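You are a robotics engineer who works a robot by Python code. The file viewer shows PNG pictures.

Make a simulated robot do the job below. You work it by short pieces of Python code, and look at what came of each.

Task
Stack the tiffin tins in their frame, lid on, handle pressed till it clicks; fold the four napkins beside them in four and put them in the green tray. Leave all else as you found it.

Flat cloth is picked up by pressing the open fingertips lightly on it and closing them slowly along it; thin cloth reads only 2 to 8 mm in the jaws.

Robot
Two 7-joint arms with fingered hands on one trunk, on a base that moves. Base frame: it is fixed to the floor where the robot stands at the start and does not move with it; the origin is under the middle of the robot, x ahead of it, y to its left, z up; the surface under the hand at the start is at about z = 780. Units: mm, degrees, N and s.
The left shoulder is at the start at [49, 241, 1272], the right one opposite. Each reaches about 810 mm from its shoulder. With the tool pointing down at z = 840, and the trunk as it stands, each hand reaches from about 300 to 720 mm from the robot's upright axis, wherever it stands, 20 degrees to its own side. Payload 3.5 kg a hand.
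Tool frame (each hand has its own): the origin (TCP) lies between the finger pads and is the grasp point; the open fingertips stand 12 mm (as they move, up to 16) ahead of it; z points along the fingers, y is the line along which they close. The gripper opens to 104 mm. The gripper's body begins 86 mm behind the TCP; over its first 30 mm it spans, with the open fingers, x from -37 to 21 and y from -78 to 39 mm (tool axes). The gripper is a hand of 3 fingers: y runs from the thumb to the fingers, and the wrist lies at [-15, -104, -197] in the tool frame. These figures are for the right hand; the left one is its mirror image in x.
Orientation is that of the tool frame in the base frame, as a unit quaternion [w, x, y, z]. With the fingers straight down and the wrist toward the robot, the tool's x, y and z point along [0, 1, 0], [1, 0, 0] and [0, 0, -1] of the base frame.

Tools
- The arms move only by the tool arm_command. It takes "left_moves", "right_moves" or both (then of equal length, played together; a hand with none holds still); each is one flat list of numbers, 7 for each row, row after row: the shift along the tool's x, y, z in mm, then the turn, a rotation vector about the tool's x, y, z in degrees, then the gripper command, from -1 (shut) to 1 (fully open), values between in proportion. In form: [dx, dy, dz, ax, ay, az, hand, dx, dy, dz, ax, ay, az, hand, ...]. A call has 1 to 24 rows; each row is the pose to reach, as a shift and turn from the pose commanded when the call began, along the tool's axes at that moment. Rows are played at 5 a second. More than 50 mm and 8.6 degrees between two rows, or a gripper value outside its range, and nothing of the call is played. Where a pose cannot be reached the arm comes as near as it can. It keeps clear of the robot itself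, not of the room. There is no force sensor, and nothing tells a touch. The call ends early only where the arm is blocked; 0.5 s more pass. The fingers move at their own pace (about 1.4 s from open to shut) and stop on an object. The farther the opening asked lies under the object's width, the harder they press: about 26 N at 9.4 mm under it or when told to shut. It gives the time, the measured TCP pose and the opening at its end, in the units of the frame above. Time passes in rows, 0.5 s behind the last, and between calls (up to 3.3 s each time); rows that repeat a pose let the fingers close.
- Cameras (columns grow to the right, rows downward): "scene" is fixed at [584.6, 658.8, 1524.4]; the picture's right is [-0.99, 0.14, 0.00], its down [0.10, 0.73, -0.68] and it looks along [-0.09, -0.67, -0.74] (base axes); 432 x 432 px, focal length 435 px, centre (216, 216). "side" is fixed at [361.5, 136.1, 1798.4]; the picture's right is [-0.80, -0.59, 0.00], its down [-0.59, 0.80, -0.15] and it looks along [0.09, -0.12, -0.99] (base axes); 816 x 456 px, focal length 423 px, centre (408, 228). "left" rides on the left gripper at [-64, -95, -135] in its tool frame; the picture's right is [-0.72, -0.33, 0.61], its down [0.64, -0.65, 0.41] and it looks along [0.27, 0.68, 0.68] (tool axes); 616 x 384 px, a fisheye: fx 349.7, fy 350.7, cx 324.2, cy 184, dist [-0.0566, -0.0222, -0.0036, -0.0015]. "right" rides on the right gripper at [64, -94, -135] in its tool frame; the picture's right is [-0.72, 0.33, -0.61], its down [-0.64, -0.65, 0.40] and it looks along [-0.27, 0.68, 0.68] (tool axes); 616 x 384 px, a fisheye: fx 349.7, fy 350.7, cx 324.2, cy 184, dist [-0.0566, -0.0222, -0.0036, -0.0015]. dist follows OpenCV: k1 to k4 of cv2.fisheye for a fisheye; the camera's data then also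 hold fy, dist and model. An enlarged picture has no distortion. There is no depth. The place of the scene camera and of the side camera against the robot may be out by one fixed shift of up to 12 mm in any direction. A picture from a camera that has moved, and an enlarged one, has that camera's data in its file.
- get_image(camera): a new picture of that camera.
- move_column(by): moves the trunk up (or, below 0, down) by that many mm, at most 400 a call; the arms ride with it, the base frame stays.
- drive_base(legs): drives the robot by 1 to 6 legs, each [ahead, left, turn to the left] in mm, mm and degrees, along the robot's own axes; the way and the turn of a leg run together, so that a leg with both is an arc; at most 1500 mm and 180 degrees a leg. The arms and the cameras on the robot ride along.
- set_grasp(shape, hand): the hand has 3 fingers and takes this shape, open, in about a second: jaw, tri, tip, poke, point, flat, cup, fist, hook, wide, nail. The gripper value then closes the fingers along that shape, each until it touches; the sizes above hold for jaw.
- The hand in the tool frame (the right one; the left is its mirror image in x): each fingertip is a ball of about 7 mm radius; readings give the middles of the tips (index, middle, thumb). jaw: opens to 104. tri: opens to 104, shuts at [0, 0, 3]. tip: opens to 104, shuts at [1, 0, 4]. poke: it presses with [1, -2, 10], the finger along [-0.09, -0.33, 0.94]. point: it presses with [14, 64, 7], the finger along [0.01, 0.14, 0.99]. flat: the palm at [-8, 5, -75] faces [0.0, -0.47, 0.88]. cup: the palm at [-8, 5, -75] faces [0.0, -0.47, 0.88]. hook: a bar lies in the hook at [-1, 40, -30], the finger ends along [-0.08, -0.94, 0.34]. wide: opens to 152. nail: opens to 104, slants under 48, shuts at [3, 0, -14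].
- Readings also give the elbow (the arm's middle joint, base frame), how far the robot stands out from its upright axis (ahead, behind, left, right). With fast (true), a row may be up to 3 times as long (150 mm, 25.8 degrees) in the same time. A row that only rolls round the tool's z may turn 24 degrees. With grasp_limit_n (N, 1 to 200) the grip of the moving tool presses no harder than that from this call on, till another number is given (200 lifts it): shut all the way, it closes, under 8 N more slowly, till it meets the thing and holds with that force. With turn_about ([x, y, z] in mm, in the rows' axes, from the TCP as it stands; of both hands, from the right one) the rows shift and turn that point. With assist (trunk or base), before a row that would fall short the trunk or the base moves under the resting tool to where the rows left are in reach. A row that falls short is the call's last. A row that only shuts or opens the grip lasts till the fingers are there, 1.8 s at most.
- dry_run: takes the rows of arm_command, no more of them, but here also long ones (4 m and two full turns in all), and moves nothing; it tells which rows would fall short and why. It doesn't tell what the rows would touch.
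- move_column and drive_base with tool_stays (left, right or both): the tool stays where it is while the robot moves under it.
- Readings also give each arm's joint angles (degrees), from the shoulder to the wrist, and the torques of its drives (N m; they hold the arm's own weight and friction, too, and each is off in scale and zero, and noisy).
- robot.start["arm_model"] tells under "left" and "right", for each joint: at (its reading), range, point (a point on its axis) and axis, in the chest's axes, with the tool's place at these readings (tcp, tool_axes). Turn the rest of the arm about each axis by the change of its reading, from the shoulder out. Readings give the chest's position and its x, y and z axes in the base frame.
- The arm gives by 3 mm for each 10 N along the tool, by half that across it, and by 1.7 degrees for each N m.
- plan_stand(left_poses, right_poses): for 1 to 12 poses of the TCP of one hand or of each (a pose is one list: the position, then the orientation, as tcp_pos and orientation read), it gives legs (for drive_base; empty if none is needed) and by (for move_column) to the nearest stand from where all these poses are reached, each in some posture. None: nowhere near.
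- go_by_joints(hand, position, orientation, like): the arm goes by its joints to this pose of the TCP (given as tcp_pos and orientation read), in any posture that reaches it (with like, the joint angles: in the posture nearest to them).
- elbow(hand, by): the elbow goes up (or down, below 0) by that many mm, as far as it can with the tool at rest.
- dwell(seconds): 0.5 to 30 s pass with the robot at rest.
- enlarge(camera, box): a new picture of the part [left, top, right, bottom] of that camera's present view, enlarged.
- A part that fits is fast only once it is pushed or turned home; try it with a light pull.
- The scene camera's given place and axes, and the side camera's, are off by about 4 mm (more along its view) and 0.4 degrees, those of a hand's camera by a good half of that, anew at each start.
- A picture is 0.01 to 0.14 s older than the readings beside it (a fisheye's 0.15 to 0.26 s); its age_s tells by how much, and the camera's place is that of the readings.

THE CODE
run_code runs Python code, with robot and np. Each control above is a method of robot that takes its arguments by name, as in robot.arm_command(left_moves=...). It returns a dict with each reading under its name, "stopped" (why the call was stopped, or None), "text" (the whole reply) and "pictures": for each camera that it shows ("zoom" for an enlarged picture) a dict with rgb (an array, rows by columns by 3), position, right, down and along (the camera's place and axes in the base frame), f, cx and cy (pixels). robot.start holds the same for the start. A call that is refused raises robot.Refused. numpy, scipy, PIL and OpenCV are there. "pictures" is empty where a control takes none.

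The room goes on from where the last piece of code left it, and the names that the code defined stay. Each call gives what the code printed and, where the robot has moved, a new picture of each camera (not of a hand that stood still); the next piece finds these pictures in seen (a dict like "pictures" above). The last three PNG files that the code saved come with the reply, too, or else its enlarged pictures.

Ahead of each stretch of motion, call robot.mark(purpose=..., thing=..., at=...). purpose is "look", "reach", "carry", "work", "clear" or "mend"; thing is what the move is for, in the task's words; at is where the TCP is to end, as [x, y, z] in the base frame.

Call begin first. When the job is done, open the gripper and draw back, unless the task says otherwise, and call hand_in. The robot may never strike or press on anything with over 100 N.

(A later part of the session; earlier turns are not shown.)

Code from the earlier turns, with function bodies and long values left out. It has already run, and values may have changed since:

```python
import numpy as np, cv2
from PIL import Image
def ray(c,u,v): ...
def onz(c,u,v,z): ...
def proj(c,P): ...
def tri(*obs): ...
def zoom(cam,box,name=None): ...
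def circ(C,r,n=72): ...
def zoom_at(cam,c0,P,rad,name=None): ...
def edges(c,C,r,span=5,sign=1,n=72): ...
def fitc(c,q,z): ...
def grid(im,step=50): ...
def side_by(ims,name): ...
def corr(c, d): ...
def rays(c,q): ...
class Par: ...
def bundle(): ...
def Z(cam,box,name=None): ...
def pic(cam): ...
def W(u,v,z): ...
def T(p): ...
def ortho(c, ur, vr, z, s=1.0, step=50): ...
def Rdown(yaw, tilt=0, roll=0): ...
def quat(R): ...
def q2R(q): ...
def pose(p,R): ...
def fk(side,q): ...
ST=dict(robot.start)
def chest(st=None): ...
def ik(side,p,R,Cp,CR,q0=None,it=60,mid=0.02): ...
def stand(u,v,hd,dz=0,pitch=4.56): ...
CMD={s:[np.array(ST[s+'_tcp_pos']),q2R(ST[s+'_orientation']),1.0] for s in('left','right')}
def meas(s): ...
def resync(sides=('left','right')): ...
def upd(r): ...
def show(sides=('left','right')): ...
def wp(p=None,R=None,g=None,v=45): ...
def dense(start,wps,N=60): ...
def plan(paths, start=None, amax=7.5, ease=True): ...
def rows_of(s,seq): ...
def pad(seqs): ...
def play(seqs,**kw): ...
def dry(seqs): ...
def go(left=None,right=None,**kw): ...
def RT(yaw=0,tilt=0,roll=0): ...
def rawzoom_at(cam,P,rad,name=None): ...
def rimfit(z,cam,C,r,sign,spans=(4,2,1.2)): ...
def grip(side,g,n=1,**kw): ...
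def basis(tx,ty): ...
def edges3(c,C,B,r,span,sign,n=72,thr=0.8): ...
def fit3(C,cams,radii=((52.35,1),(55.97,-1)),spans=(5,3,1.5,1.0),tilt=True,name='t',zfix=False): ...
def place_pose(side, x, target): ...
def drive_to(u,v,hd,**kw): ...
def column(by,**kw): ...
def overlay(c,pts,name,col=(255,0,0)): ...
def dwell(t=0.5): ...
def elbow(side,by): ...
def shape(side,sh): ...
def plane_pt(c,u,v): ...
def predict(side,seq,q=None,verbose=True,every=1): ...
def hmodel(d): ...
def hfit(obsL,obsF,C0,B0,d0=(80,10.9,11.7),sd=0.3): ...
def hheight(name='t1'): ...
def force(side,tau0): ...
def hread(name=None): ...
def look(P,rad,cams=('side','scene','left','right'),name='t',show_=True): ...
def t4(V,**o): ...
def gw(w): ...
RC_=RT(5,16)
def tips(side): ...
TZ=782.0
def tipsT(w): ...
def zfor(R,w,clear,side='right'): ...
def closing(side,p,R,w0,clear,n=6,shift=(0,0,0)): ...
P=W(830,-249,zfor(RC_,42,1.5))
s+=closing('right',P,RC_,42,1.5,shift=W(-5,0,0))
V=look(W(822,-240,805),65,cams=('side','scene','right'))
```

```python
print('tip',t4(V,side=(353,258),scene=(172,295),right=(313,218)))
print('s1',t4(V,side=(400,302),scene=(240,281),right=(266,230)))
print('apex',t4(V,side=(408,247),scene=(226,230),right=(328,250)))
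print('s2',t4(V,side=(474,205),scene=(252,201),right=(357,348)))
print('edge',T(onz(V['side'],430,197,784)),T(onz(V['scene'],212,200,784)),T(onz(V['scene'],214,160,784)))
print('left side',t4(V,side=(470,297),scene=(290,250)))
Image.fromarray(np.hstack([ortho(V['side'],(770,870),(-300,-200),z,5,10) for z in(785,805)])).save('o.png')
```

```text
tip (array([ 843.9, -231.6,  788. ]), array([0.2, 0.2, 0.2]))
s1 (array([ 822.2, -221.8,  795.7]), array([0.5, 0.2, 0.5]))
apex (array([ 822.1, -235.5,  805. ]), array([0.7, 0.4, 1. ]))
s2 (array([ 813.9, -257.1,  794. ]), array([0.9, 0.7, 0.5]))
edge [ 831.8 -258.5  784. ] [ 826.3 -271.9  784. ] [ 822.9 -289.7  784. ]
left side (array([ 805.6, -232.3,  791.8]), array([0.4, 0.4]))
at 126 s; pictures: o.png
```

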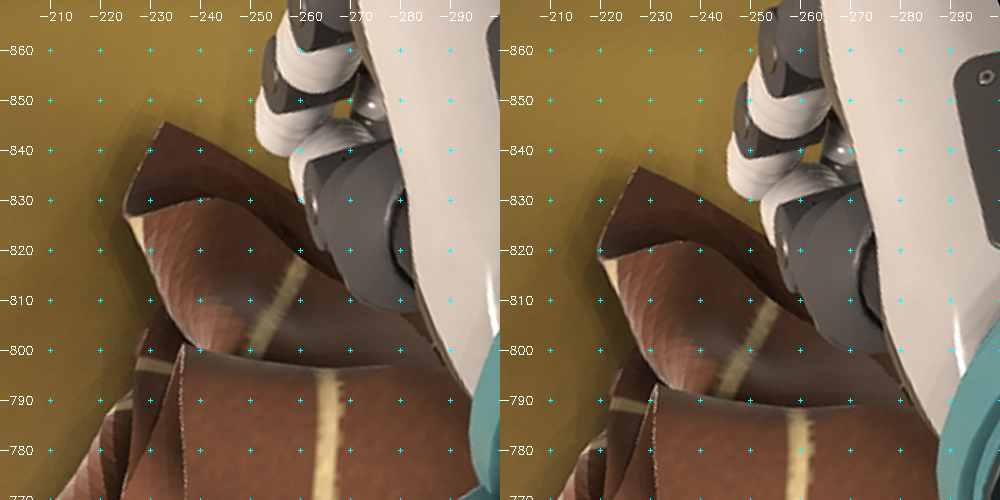

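```python
robot.mark(purpose='mend',thing='brown napkin corner',at=list(W(826,-240,793)))
column(-50,tool_stays='right');show(['right'])
RC_=RT(3,9)
P=W(830,-240,zfor(RC_,44,0.5));print(T(P))
s=plan({'right':[wp(P+W(0,0,35),RC_,g=gw(44),v=18),wp(P,v=10)]})['right']
s+=closing('right',P,RC_,44,0.0,n=7,shift=W(-3,0,0))
r=dry({'right':s})
if 'every row' in r['text']:
    play({'right':s});show(['right']);print(tips('right'))
    V=look(W(822,-240,800),60,cams=('side','scene','right'))
```

```text
right uvz [ 822.5 -250.   832.8] err [0. 0. 0.] rot [0. 0. 0.] w 0.0 q [ 82.  10. -70.  58.  28. -50.  47.] elb [ 436. -432.  996.]
t 127.9 base [  78.5 -134.7] 9.6 chest [ 157.6 -141.6 1101.8] stopped None
[ 830.  -240.   797.2]
15 rows: every row is in reach
right fingertips at the last pose, as now bent (base frame): [[857.0, -6.0, 790.0], [865.0, -25.0, 790.0], [863.0, -14.0, 792.0]]
right uvz [ 826.6 -240.3  792.3] err [-0.4 -0.3 -1.6] rot [ 0.1  0.3 -0. ] w 4.4 q [ 83.  -0. -69.  38.  34. -47.  39.] elb [ 442. -381. 1002.]
t 133.3 base [  78.6 -134.7] 9.6 chest [ 157.9 -141.7 1101.7] stopped None
[[ 822.9 -231.9  792.3]
 [ 829.8 -251.1  793.2]
 [ 835.5 -238.5  799.6]]
views ['side', 'scene', 'right']
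at 134 s; pictures: scene, right, left, side, t_f.png, t_h.png
```

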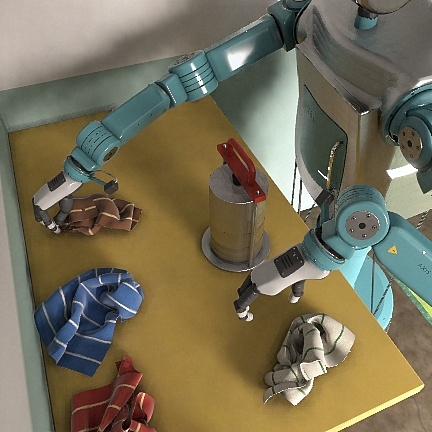

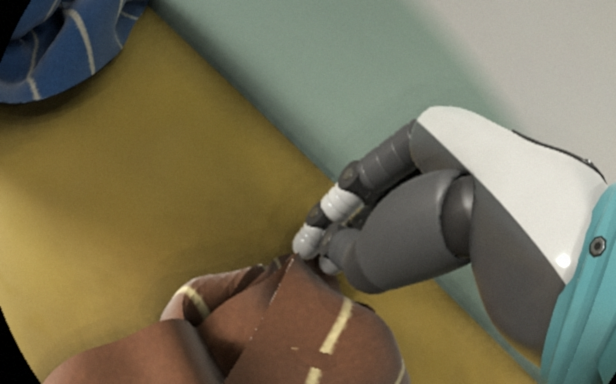

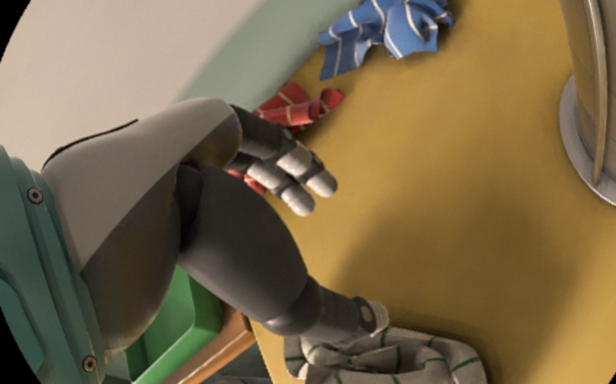

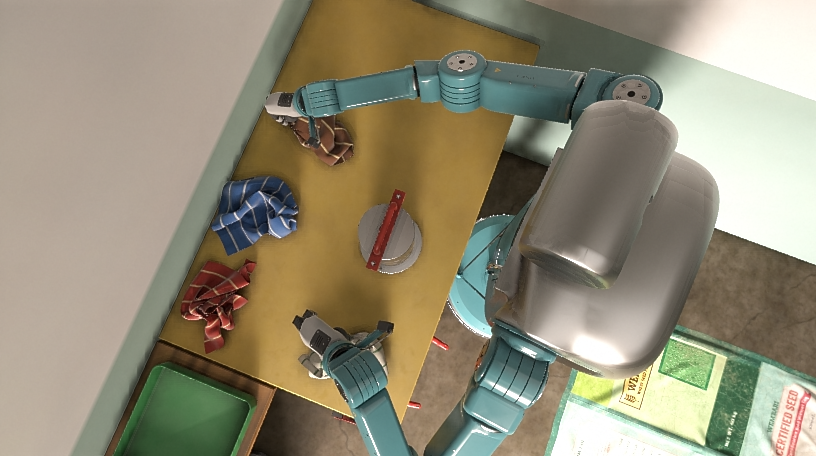

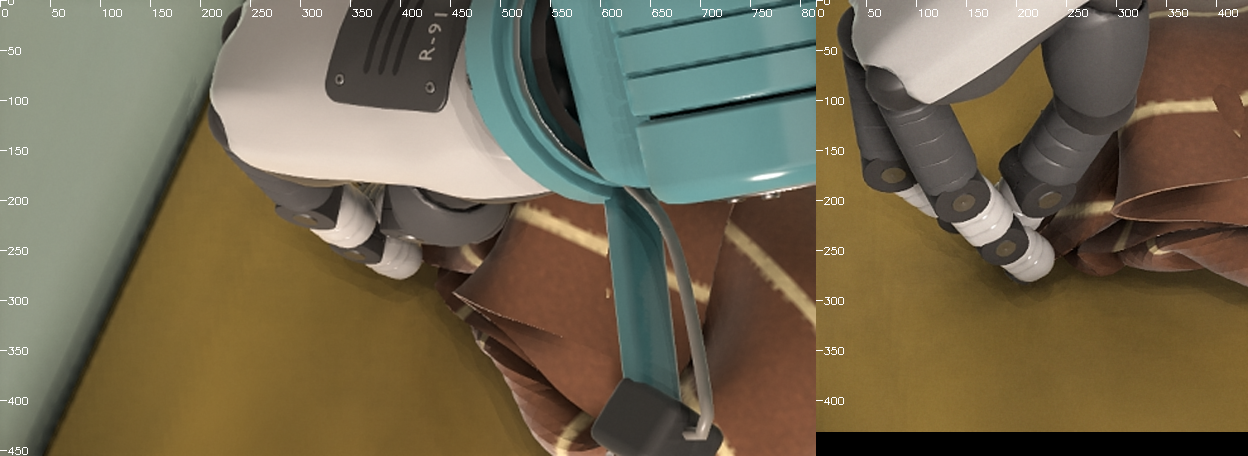

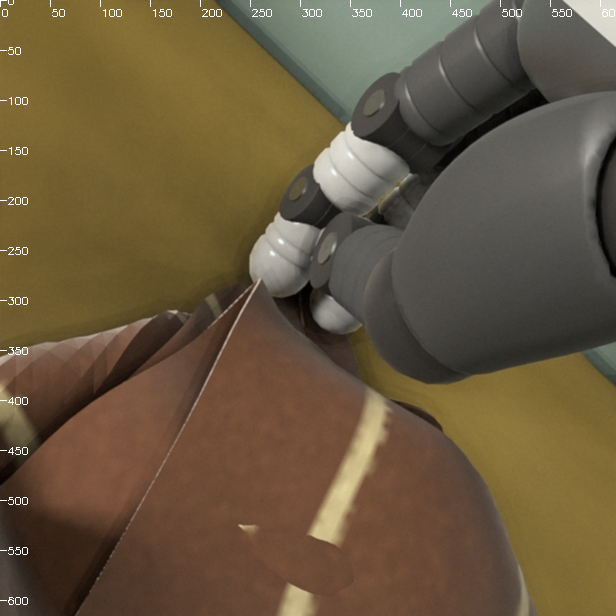

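```python
go(right=[wp(CMD['right'][0]+W(-3,0,35),v=15)]);show(['right']);print(tips('right'))
V=look(W(815,-240,805),60,cams=('side','scene','right'))
```

```text
right uvz [ 824.2 -239.8  828.4] err [ 0.2  0.2 -0.5] rot [0.1 0.2 0. ] w 0.0 q [ 85.   2. -67.  45.  35. -53.  39.] elb [ 445. -395. 1012.]
t 135.2 base [  78.6 -134.7] 9.6 chest [ 157.7 -141.5 1101.8] stopped None
[[ 826.7 -233.4  824.8]
 [ 826.6 -251.8  826. ]
 [ 832.8 -241.   831.9]]
views ['side', 'scene', 'right']
at 137 s; pictures: scene, right, side, t_f.png, t_h.png
```

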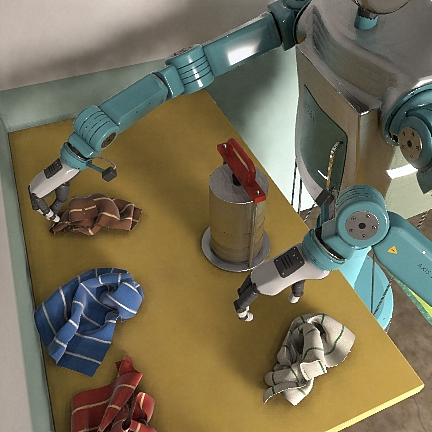

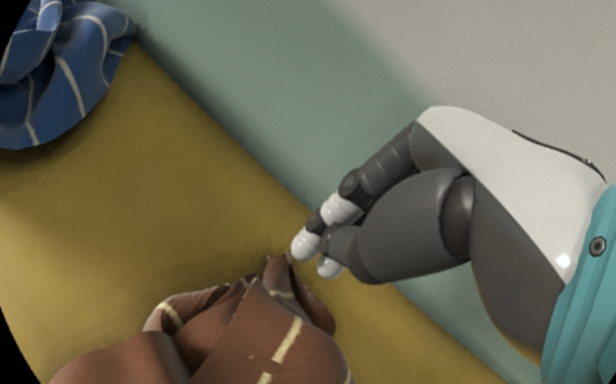

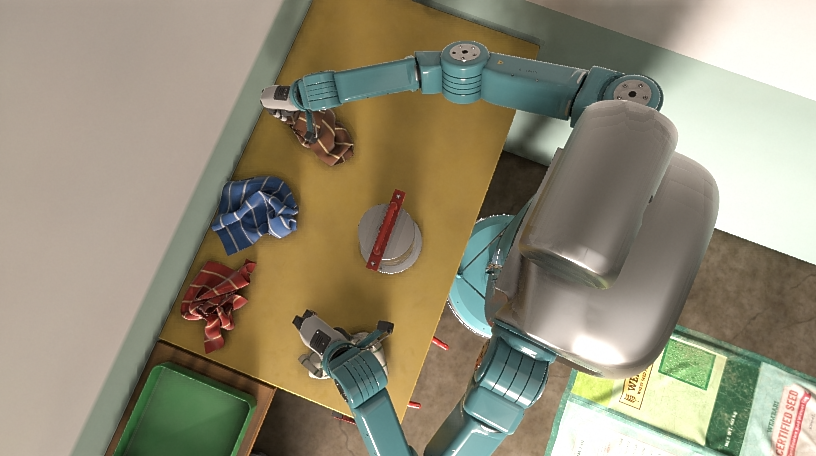

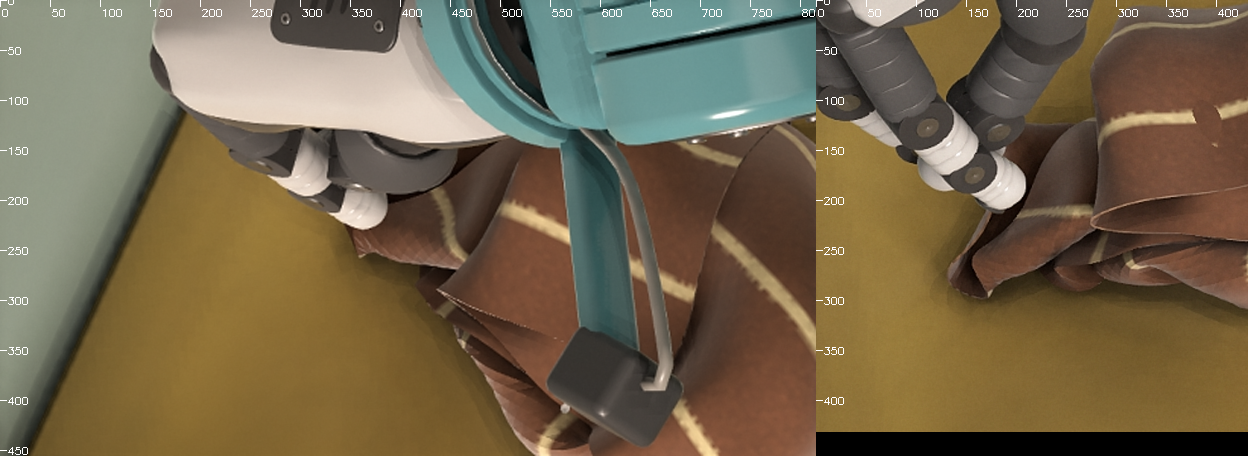

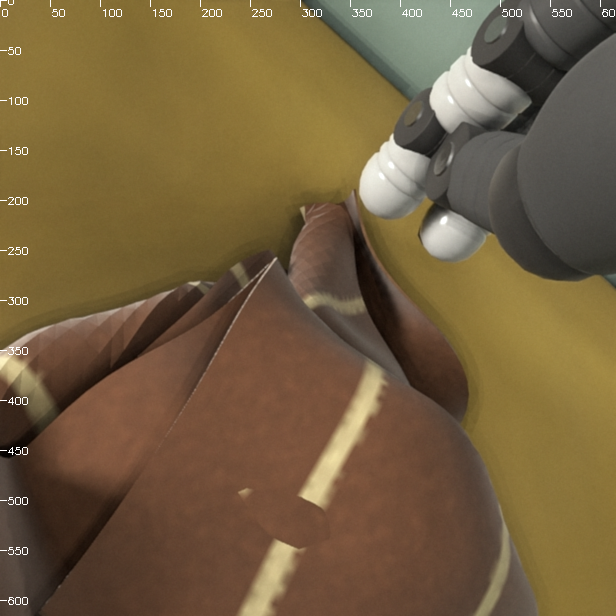

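```python
V=look(W(818,-240,795),35,cams=('side','scene','right','left'))
```

```text
views ['side', 'scene', 'right']
at 137 s; pictures: t_f.png, t_h.png
```

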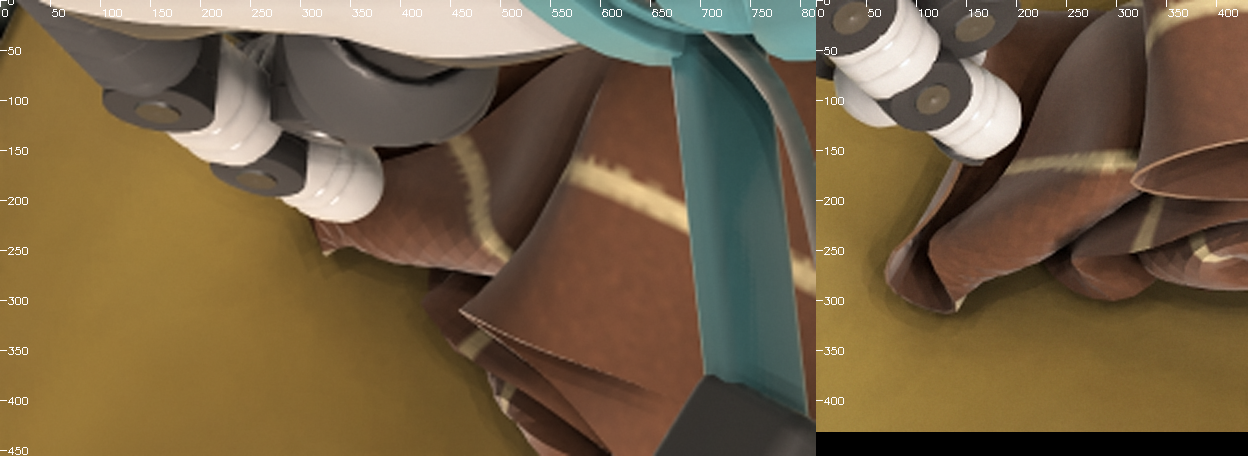

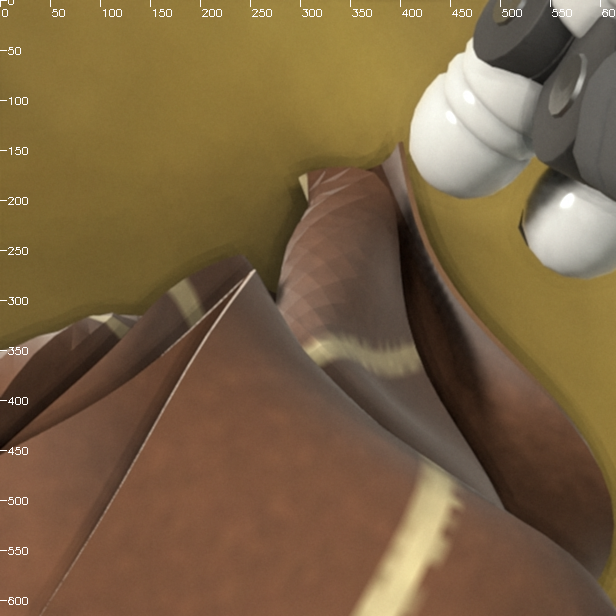

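```python
V=look(W(715,-220,820),60,cams=('side','scene','right','left'))
```

```text
views ['side', 'scene', 'right']
at 137 s; pictures: t_f.png, t_h.png
```

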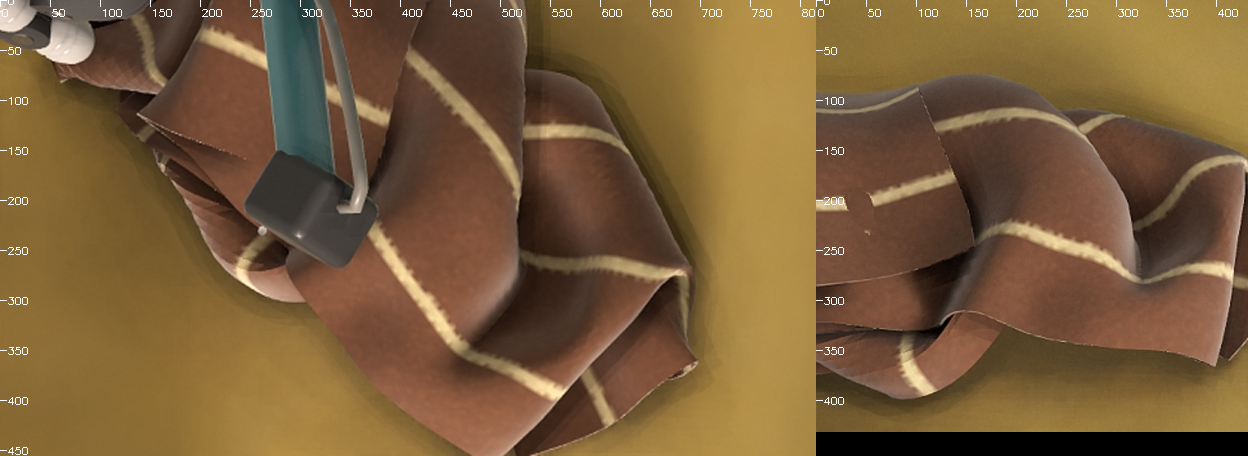

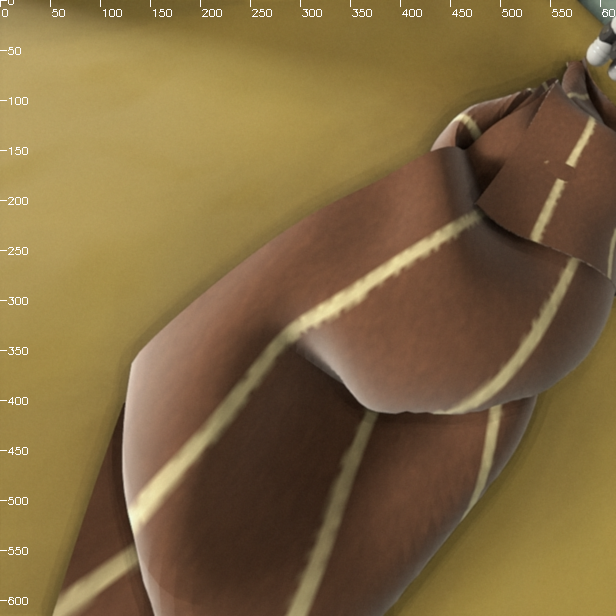

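```python
print('valley',t4(V,side=(465,350),scene=(325,277),right=(292,333)))
print('A',t4(V,scene=(399,365),right=(133,362)))
print('s1',t4(V,side=(560,394),scene=(415,271),right=(133,520)))
print('crest',t4(V,scene=(143,312),right=(448,148)))
print('s2near',t4(V,side=(520,195),scene=(262,130),right=(445,411)))
print('s2far',t4(V,side=(410,52),scene=(122,126),right=(574,260)))
print('s1far',t4(V,side=(372,228),scene=(197,228),right=(440,230)))
def curve(c1,p1,c2,p2):
    # match points of polyline p1 (in c1) with polyline p2 (in c2) by least ray distance
    p2=np.array(p2,float);q=np.vstack([np.linspace(p2[i],p2[i+1],30) for i in range(len(p2)-1)])
    for uv in p1:
        best=min((tri((c1,*uv),(c2,*x)) for x in q),key=lambda r:r[1][0]);print(uv,T(best[0]),best[1][0].round(1))
curve(V['scene'],[(150,312),(200,324),(250,333),(300,338),(350,348)],V['side'],[(287,268),(330,325),(375,378),(430,420),(472,455)])
```

```text
valley (array([ 693. , -197.2,  809.5]), array([0.3, 0.5, 0.6]))
A (array([ 680. , -173.6,  790.3]), array([0., 0.]))
s1 (array([ 666.9, -196.7,  801.5]), array([0.5, 0.3, 0.5]))
crest (array([ 743.7, -199. ,  814.8]), array([0., 0.]))
s2near (array([ 693.5, -238.5,  828.8]), array([3.5, 4.2, 1.7]))
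s2far (array([ 734. , -264.9,  823.5]), array([0.8, 0.5, 1.1]))
s1far (array([ 722.5, -213. ,  827.5]), array([2.5, 0.4, 2.4]))
(150, 312) [ 742.  -198.2  814.8] 0.1
(200, 324) [ 729.9 -190.8  812.2] 0.1
(250, 333) [ 717.6 -184.2  810. ] 0.2
(300, 338) [ 704.7 -179.4  806.9] 0.1
(350, 348) [ 692.1 -176.2  800.4] 0.0
at 137 s; pictures: none, as the robot has not moved
```

```python
RA=RT(-72,42)
def thumb_to_tcp(R,w,pt,side='left'): return np.array(pt)-R@tipsT(w)[2]
wA=42
PA=W(701,-194,0);PA[2]=0
P_in=thumb_to_tcp(RA,wA,W(698,-178,793));P_out=P_in-RA[:,2]*[1,1,0]/np.linalg.norm(RA[:2,2])*14
print(T(P_in),T(P_out))
sL=plan({'left':[wp(W(650,90,905),RT(-35,25),g=gw(60)),wp(P_out+W(-8,22,55),RA,g=gw(wA))]})
sL2=plan({'left':[wp(P_out,v=15),wp(P_in,v=8)]},start={'left':sL['left'][-1]})
sR=plan({'right':[wp(W(800,-270,890),g=gw(50)),wp(W(640,-420,940),RT(10,30))]})
predict('left',sL['left']+sL2['left'],every=3);predict('right',sR['right'],every=3);dry({'left':sL['left']+sL2['left'],'right':sR['right']})
print(T(P_in+RA@[-64,-95,-135]))
```

```text
[ 703.9 -196.2  814.4] [ 699.6 -182.9  814.4]
l 0 [536. 166. 902.] e 0.0 mg 3 elb [242. 366. 966.] wr [ 426.  198. 1094.] frame 163 [  9.  63.  17. 141.  57. -86.  36.]
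l 3 [615. 130. 905.] e 0.0 mg 15 elb [266. 347. 940.] wr [ 477.  209. 1062.] frame 170 [ 18.  57.   5. 129.  56. -65.  15.]
l 6 [662.  60. 904.] e 0.0 mg 27 elb [305. 311. 912.] wr [ 532.  195. 1027.] frame 158 [ 30.  49.  -7. 117.  68. -53. -10.]
l 9 [686. -56. 887.] e 0.0 mg 43 elb [358. 236. 880.] wr [595. 126. 981.] frame 132 [ 41.  32. -18. 101.  80. -50. -37.]
l 12 [ 692. -161.  869.] e 0.0 mg 41 elb [396. 158. 875.] wr [641.  43. 946.] frame 97 [ 48.  18. -25.  84.  88. -53. -55.]
l 15 [ 694. -167.  832.] e 0.0 mg 38 elb [389. 147. 866.] wr [643.  37. 908.] frame 89 [ 47.  15. -25.  78.  90. -52. -63.]
l 18 [ 703. -192.  814.] e 0.0 mg 34 elb [396. 123. 869.] wr [652.  12. 891.] frame 71 [ 48.  11. -26.  71.  90. -51. -67.]
l 19 [ 704. -196.  814.] e 0.0 mg 33 elb [398. 120. 870.] wr [654.   8. 891.] frame 69 [ 49.  10. -26.  71.  90. -50. -67.]
r 0 [ 821. -244.  841.] e 0.0 mg 27 elb [ 445. -406. 1015.] wr [ 688. -266. 1019.] frame 232 [ 85.   4. -67.  49.  35. -56.  40.]
r 3 [ 782. -290.  904.] e 0.0 mg 42 elb [ 431. -482. 1024.] wr [ 647. -313. 1081.] frame 265 [ 86.  19. -64.  74.  38. -68.  43.]
r 6 [ 690. -377.  937.] e 0.0 mg 31 elb [ 335. -609. 1008.] wr [ 522. -414. 1081.] frame 300 [ 75.  48. -58. 113.  35. -64.  49.]
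r 8 [ 640. -420.  940.] e 0.0 mg 18 elb [ 254. -655. 1010.] wr [ 456. -468. 1059.] frame 331 [ 61.  64. -49. 126.  29. -51.  52.]
20 rows: every row is in reach
left fingertips at the last pose, as now bent (base frame): [[741.0, -38.0, 839.0], [756.0, -28.0, 839.0], [715.0, 19.0, 784.0]]
right fingertips at the last pose, as now bent (base frame): [[725.0, -232.0, 937.0], [734.0, -248.0, 938.0], [735.0, -236.0, 947.0]]
[593.3 -62.9 851.1]
at 137 s; pictures: scene, side
```

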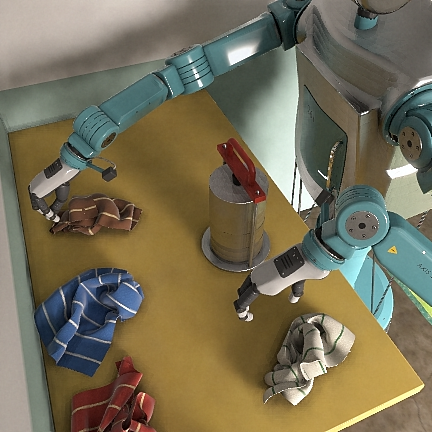

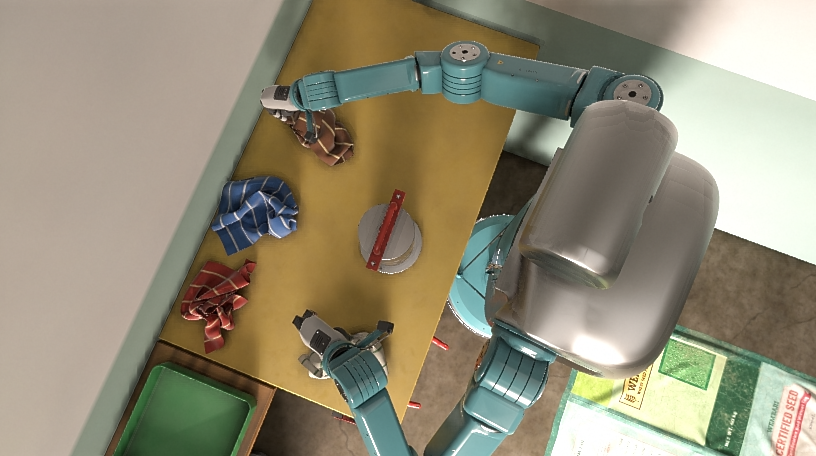

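```python
robot.mark(purpose='reach',thing='brown napkin corner',at=list(P_in))
elbow('right',-60);shape('left','jaw');show()
sR=plan({'right':[wp(W(800,-270,890),g=gw(50)),wp(W(660,-390,940),RT(0,30))]})
sL=plan({'left':[wp(W(650,90,905),RT(-35,25),g=gw(60)),wp(P_out+W(-8,22,55),RA,g=gw(wA))]})
o=predict('right',sR['right'],every=3)
r=dry({**sL,**sR})
if 'every row' in r['text'] and min(T(k[3][3])[1] for k in o)>-590:
    play({**sL,**sR});show()
```

```text
left uvz [519.7 170.  901.1] err [ 0.   0.1 -0.4] rot [0. 0. 0.] w 96.2 q [  8.  64.  19. 143.  58. -91.  39.] elb [241. 368. 969.]
right uvz [ 823.8 -239.6  827.8] err [-0.2  0.4 -1.1] rot [0.1 0.2 0. ] w 0.0 q [ 73.  -9. -26.  46.   4. -59.  19.] elb [ 428. -348.  969.]
t 139.9 base [  78.6 -134.7] 9.6 chest [ 157.9 -141.6 1101.3] stopped None
r 0 [ 821. -244.  840.] e 0.0 mg 15 elb [ 427. -353.  967.] wr [ 688. -266. 1018.] frame 206 [ 72.  -8. -26.  49.   5. -62.  19.]
r 3 [ 791. -279.  898.] e 0.0 mg 21 elb [ 421. -385.  952.] wr [ 657. -301. 1076.] frame 231 [ 69.  -2. -24.  70.   8. -78.  16.]
r 6 [ 707. -353.  936.] e 0.0 mg 29 elb [ 358. -450.  882.] wr [ 538. -372. 1081.] frame 268 [ 52.  11. -18. 109.   9. -86.  16.]
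r 8 [ 660. -390.  940.] e 0.0 mg 19 elb [ 301. -478.  849.] wr [ 471. -405. 1059.] frame 284 [ 39.  17. -12. 125.   9. -80.  17.]
13 rows: every row is in reach
left fingertips at the last pose, as now bent (base frame): [[728.0, -15.0, 904.0], [744.0, -7.0, 906.0], [686.0, 62.0, 828.0]]
right fingertips at the last pose, as now bent (base frame): [[737.0, -199.0, 936.0], [739.0, -215.0, 937.0], [748.0, -203.0, 947.0]]
left uvz [ 691.2 -161.   869.8] err [-0.4 -0.2  0.4] rot [ 0.1 -0.2 -0. ] w 42.2 q [ 50.  20. -28.  84.  91. -50. -54.] elb [399. 168. 881.]
right uvz [ 660.7 -390.1  939.5] err [ 0.7 -0.1 -0.5] rot [0.2 0.3 0.1] w 17.2 q [ 47.  35. -27. 125.  15. -76.  37.] elb [ 301. -559.  899.]
t 144.0 base [  78.6 -134.7] 9.6 chest [ 157.6 -141.5 1101.8] stopped None
at 144 s; pictures: scene, right, left, side
```

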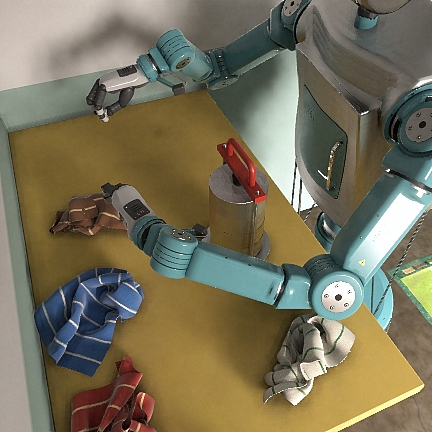

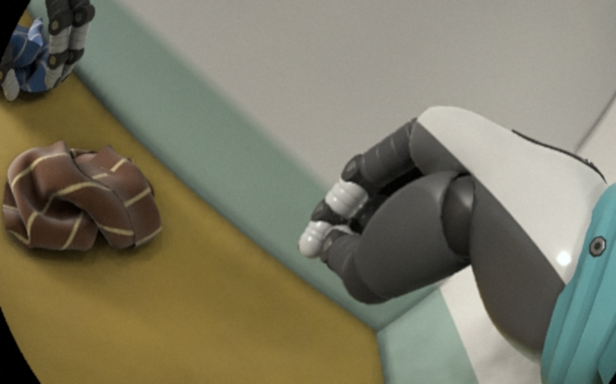

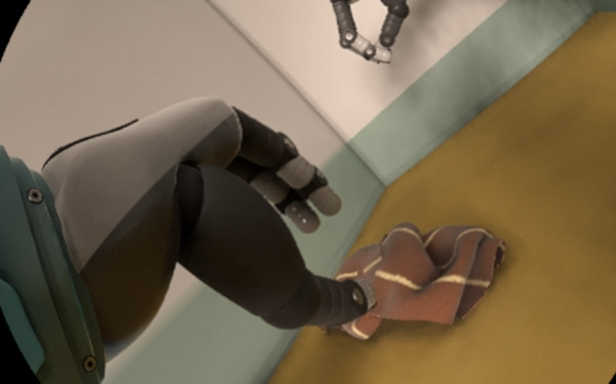

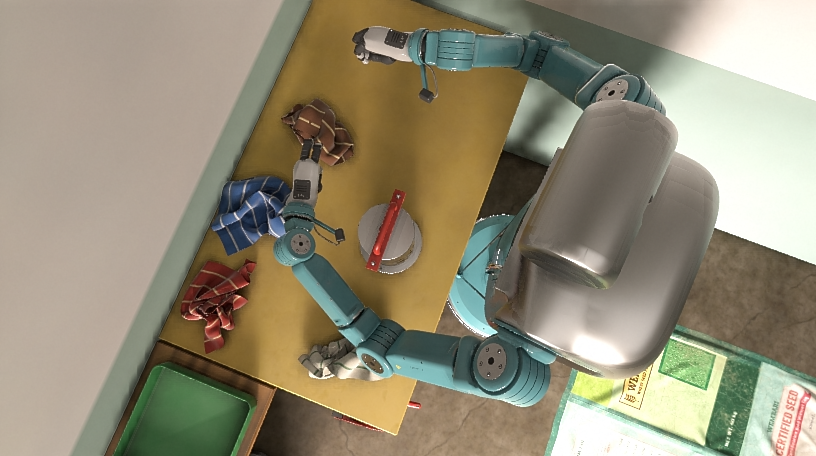

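```python
elbow('left',55)
sL=plan({'left':[wp(P_out,v=16),wp(P_in,v=7)]})
predict('left',sL['left'],every=3)
sR={'right':[(*CMD['right'][:2],1.0)]}
play({**sL,**sR});show();print(tips('left'),ST['right_fingertips'])
V=look(W(700,-190,805),55,cams=('side','scene','left'))
```

```text
l 0 [ 692. -161.  860.] e 0.0 mg 52 elb [419. 212. 924.] wr [641.  43. 937.] frame 122 [ 59.  31. -51.  83. 112. -35. -62.]
l 3 [ 697. -176.  817.] e 0.0 mg 48 elb [415. 184. 905.] wr [647.  28. 893.] frame 107 [ 56.  25. -49.  74. 114. -36. -71.]
l 6 [ 704. -196.  814.] e 0.0 mg 44 elb [423. 165. 905.] wr [654.   8. 891.] frame 95 [ 58.  21. -50.  71. 114. -36. -72.]
left uvz [ 704.  -195.8  814.3] err [ 0.1  0.3 -0.1] rot [ 0.  -0.2  0.1] w 42.2 q [ 58.  22. -50.  71. 114. -35. -72.] elb [422. 166. 905.]
right uvz [ 660.7 -390.2  939.3] err [ 0.7 -0.2 -0.7] rot [0.2 0.3 0.1] w 100.5 q [ 46.  35. -27. 125.  15. -76.  37.] elb [ 301. -559.  899.]
t 149.8 base [  78.6 -134.7] 9.6 chest [ 157.6 -141.6 1102. ] stopped None
[[ 705.3 -219.9  830.1]
 [ 721.9 -214.9  830.2]
 [ 698.1 -177.7  793.1]] [[7.2, 57.9, 3.5], [-11.0, 58.7, 4.0], [0.2, -60.6, 1.9]]
views ['side', 'scene', 'left']
at 150 s; pictures: scene, right, left, side, t_f.png, t_h.png
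```

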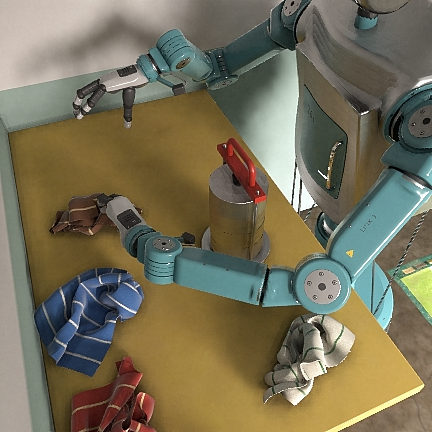

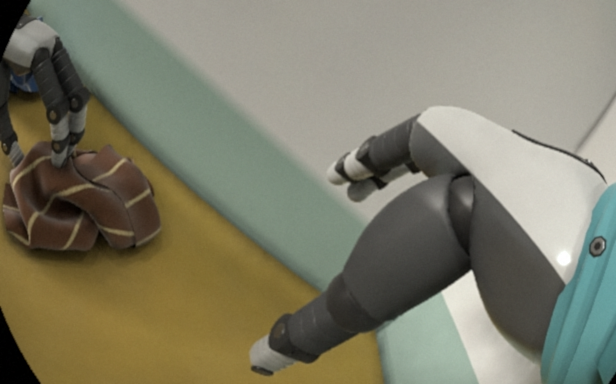

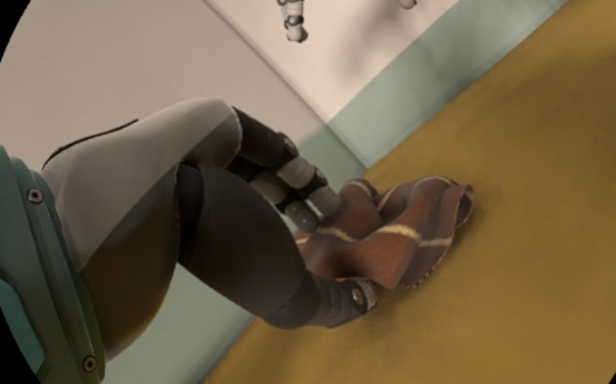

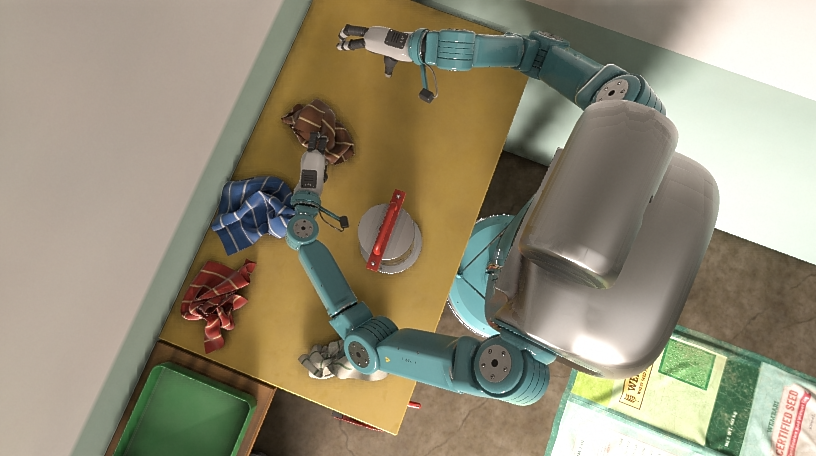

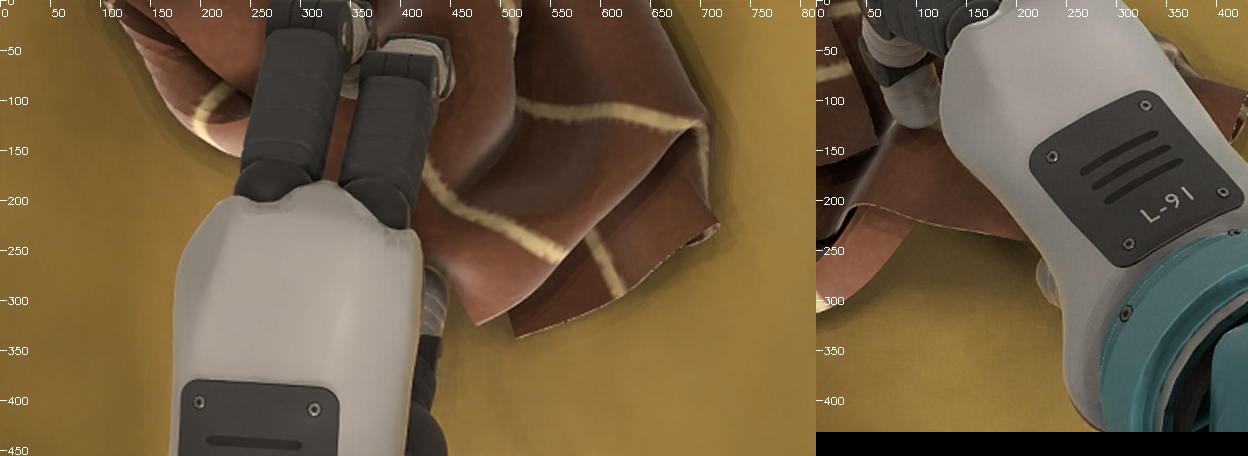

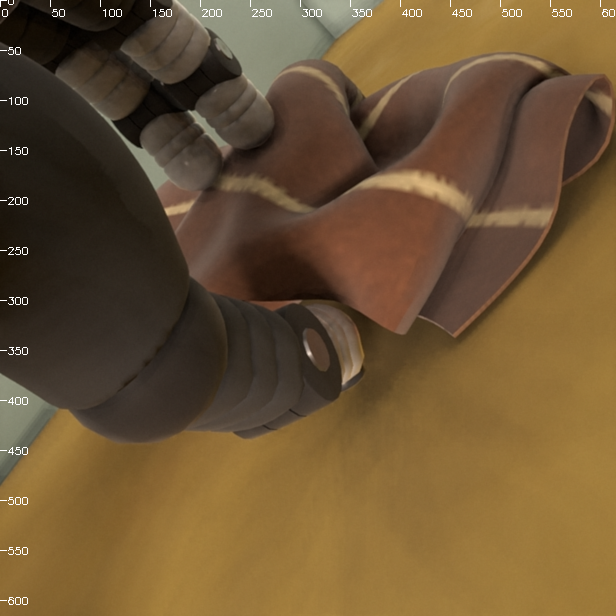

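```python
p,R,_=CMD['left']
s=[(p+W(-3,0,-3)*i/5,R,gw(wA*(1-i/5))) for i in range(1,6)];s.append(s[-1])
play({'left':s},grasp_limit_n=10);show(['left']);print(ST['left_fingertips'])
V=look(W(700,-190,805),45,cams=('scene','left','right'))
```

```text
left uvz [ 700.7 -196.   811.3] err [-0.2  0.2 -0.1] rot [-0.1 -0.1  0.1] w 13.3 q [ 57.  22. -50.  71. 114. -35. -72.] elb [421. 168. 903.]
t 151.9 base [  78.6 -134.7] 9.6 chest [ 157.6 -141.6 1102. ] stopped None
[[-5.6, 9.1, 1.8], [11.4, 11.1, 3.0], [-1.1, -5.5, -0.4]]
views ['scene', 'left', 'right']
at 156 s; pictures: scene, left, side, t_f.png, t_h.png
```

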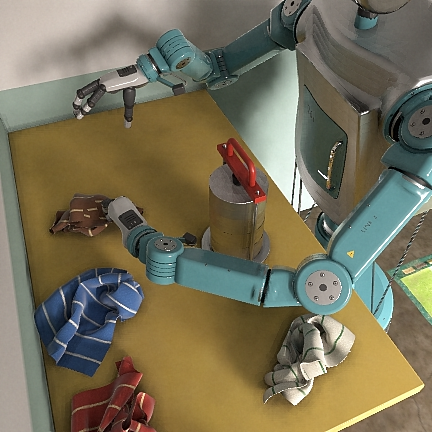

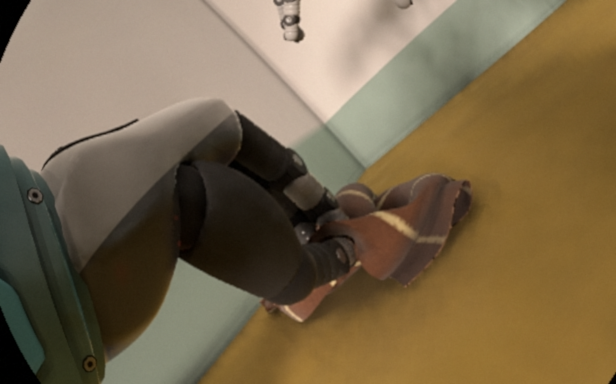

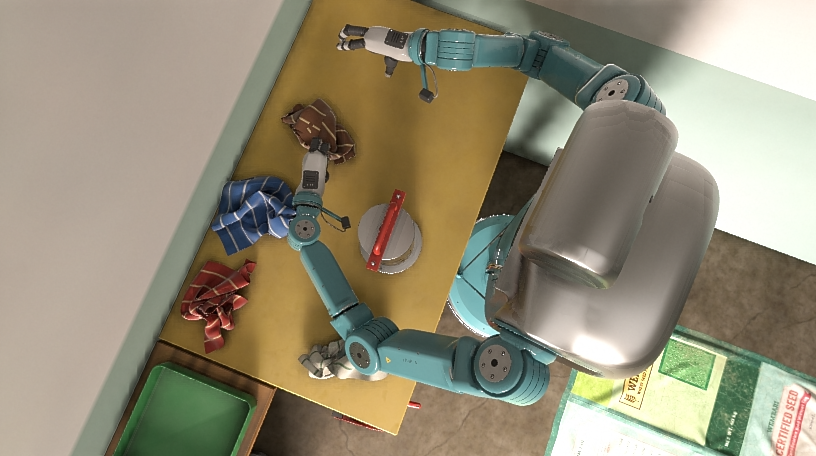

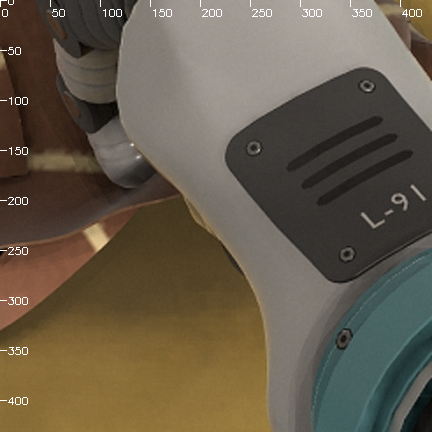

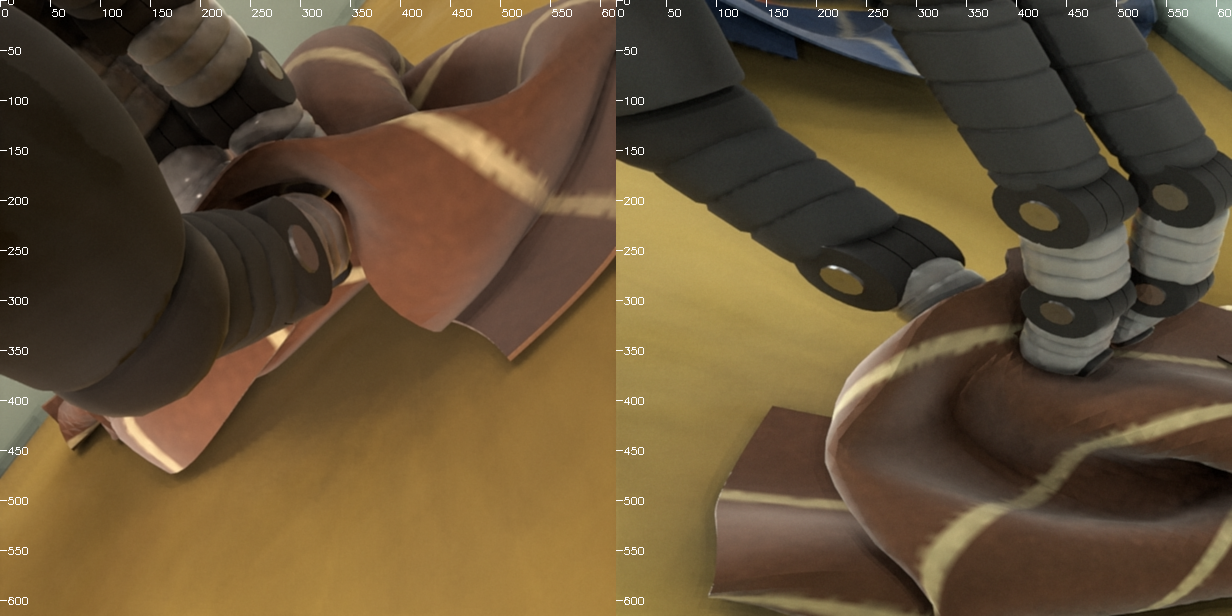

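```python
robot.mark(purpose='carry',thing='brown napkin',at=list(W(560,-330,1230)))
go(left=[wp(CMD['left'][0]+W(0,-5,70),v=20)]);show(['left']);print(ST['left_fingertips'])
V=look(W(710,-220,850),100,cams=('scene','left','right'))
```

```text
left uvz [ 700.3 -201.1  882. ] err [-0.6  0.   0.6] rot [ 0.  -0.2  0.1] w 11.4 q [ 65.  27. -56.  81. 109. -31. -55.] elb [441. 188. 939.]
t 158.3 base [  78.6 -134.7] 9.6 chest [ 157.7 -141.6 1101.7] stopped None
[[-5.6, 8.6, 2.2], [11.3, 10.0, 2.8], [-1.1, -5.5, -0.4]]
views ['scene', 'left', 'right']
at 162 s; pictures: scene, left, side, t_f.png, t_h.png
```

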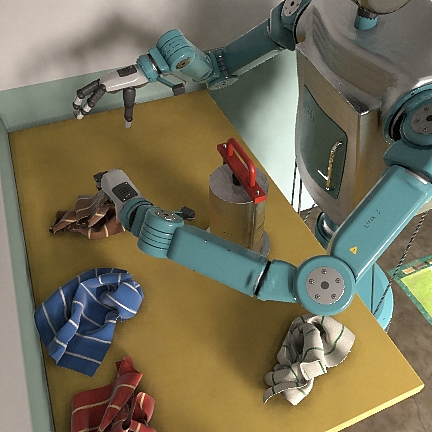

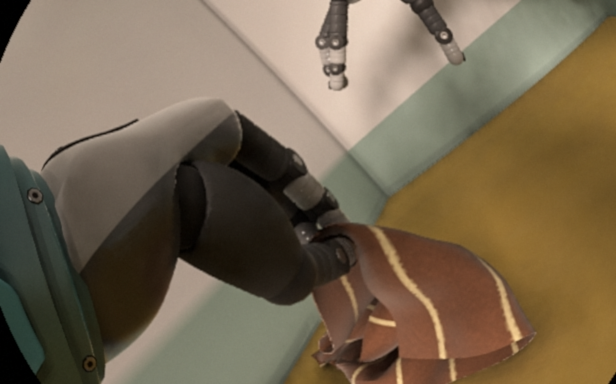

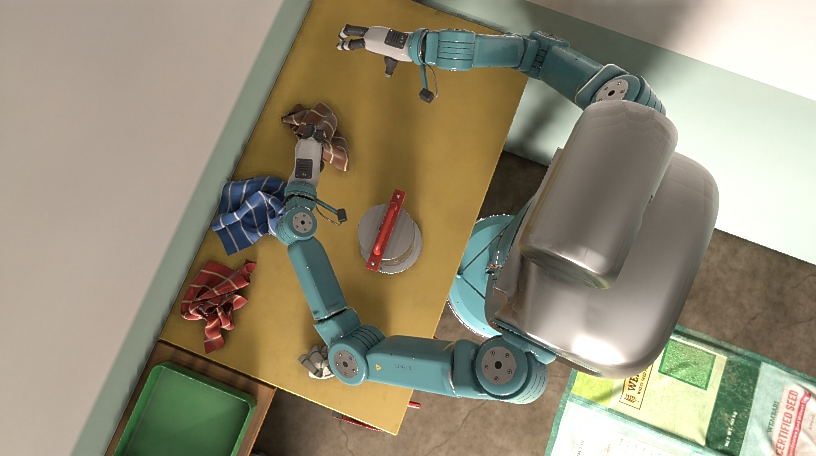

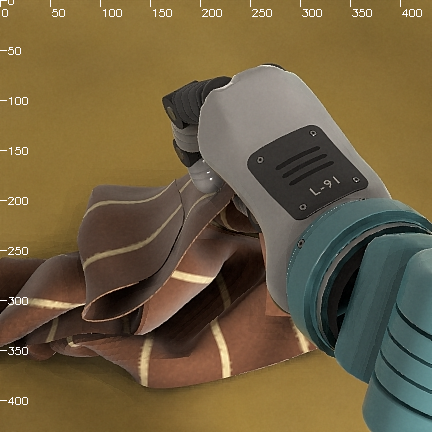

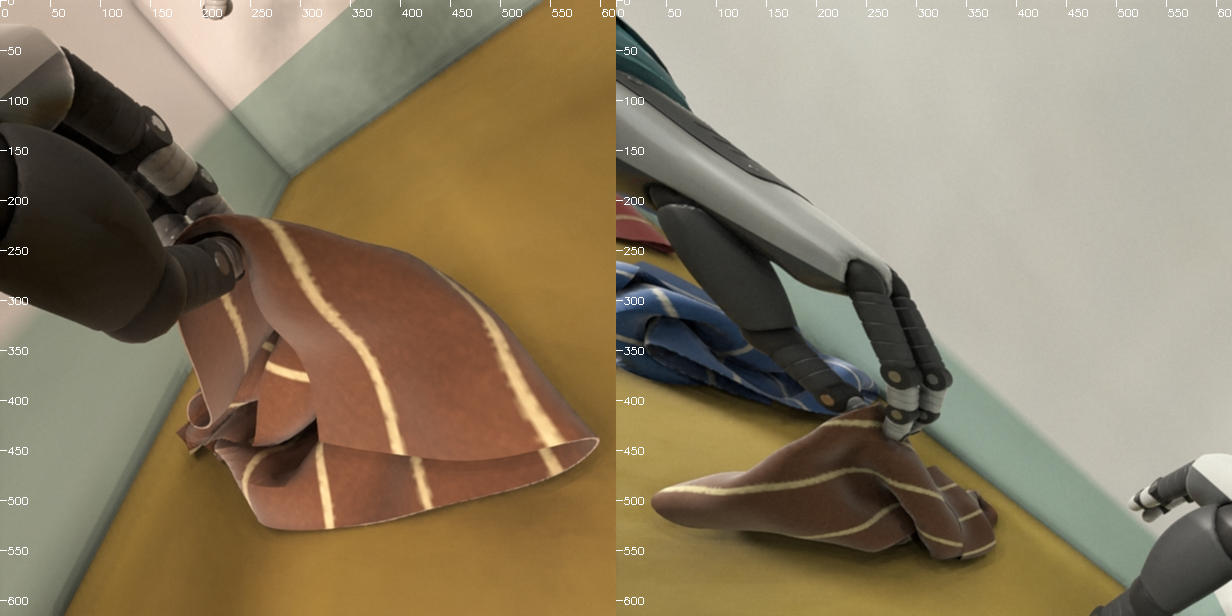

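```python
column(190);show();print(ST['stands out'])
sL=plan({'left':[wp(W(660,-190,1160),RT(-55,50),v=35),wp(W(620,-190,1235),RT(-35,60),v=35)]})
sR=plan({'right':[wp(W(560,-350,980),RT(10,35),g=gw(60))]})
predict('left',sL['left'],every=3);predict('right',sR['right'],every=3);r=dry({**sL,**sR})
```

```text
left uvz [ 700.5 -201.4 1070.6] err [0. 0. 0.] rot [0. 0. 0.] w 9.1 q [ 53.   6. -24.  58.  90. -54. -66.] elb [ 390.   99. 1113.]
right uvz [ 661.  -389.9 1128.1] err [0. 0. 0.] rot [0. 0. 0.] w 97.8 q [ 40.  24. -21. 111.  13. -71.  25.] elb [ 273. -507. 1078.]
t 167.2 base [  78.6 -134.7] 9.6 chest [ 101.9 -136.4 1291.7] stopped None
[670.0, 240.0, 330.0, 420.0]
l 0 [ 693. -198. 1089.] e 0.0 mg 31 elb [ 379.  112. 1100.] wr [ 631.    5. 1160.] frame 114 [ 50.   8. -25.  68.  86. -51. -58.]
l 3 [ 651. -190. 1177.] e 0.0 mg 28 elb [ 329.  100. 1050.] wr [ 525.  -10. 1217.] frame 118 [ 36.   5. -19. 104.  46. -47. -20.]
l 6 [ 620. -190. 1235.] e 0.0 mg 15 elb [ 284.   34. 1030.] wr [ 446.  -50. 1243.] frame 130 [ 28.  -8. -20. 120.  11. -49.  -6.]
r 0 [ 646. -384. 1106.] e 0.0 mg 30 elb [ 251. -511. 1064.] wr [ 456. -405. 1223.] frame 322 [ 34.  25. -21. 114.  12. -68.  26.]
r 3 [ 572. -355.  998.] e 0.0 mg 23 elb [ 137. -516. 1023.] wr [ 379. -400. 1102.] frame 250 [  9.  28. -22. 121.   3. -44.  27.]
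r 4 [ 560. -350.  980.] e 0.0 mg 24 elb [ 119. -514. 1021.] wr [ 367. -399. 1082.] frame 243 [  5.  28. -22. 120.   1. -40.  27.]
7 rows: every row is in reach
left fingertips at the last pose, as now bent (base frame): [[653.0, -29.0, 1242.0], [659.0, -14.0, 1243.0], [646.0, -22.0, 1231.0]]
right fingertips at the last pose, as now bent (base frame): [[673.0, -165.0, 1012.0], [682.0, -181.0, 1012.0], [588.0, -213.0, 945.0]]
at 169 s; pictures: scene, right, left, side
```

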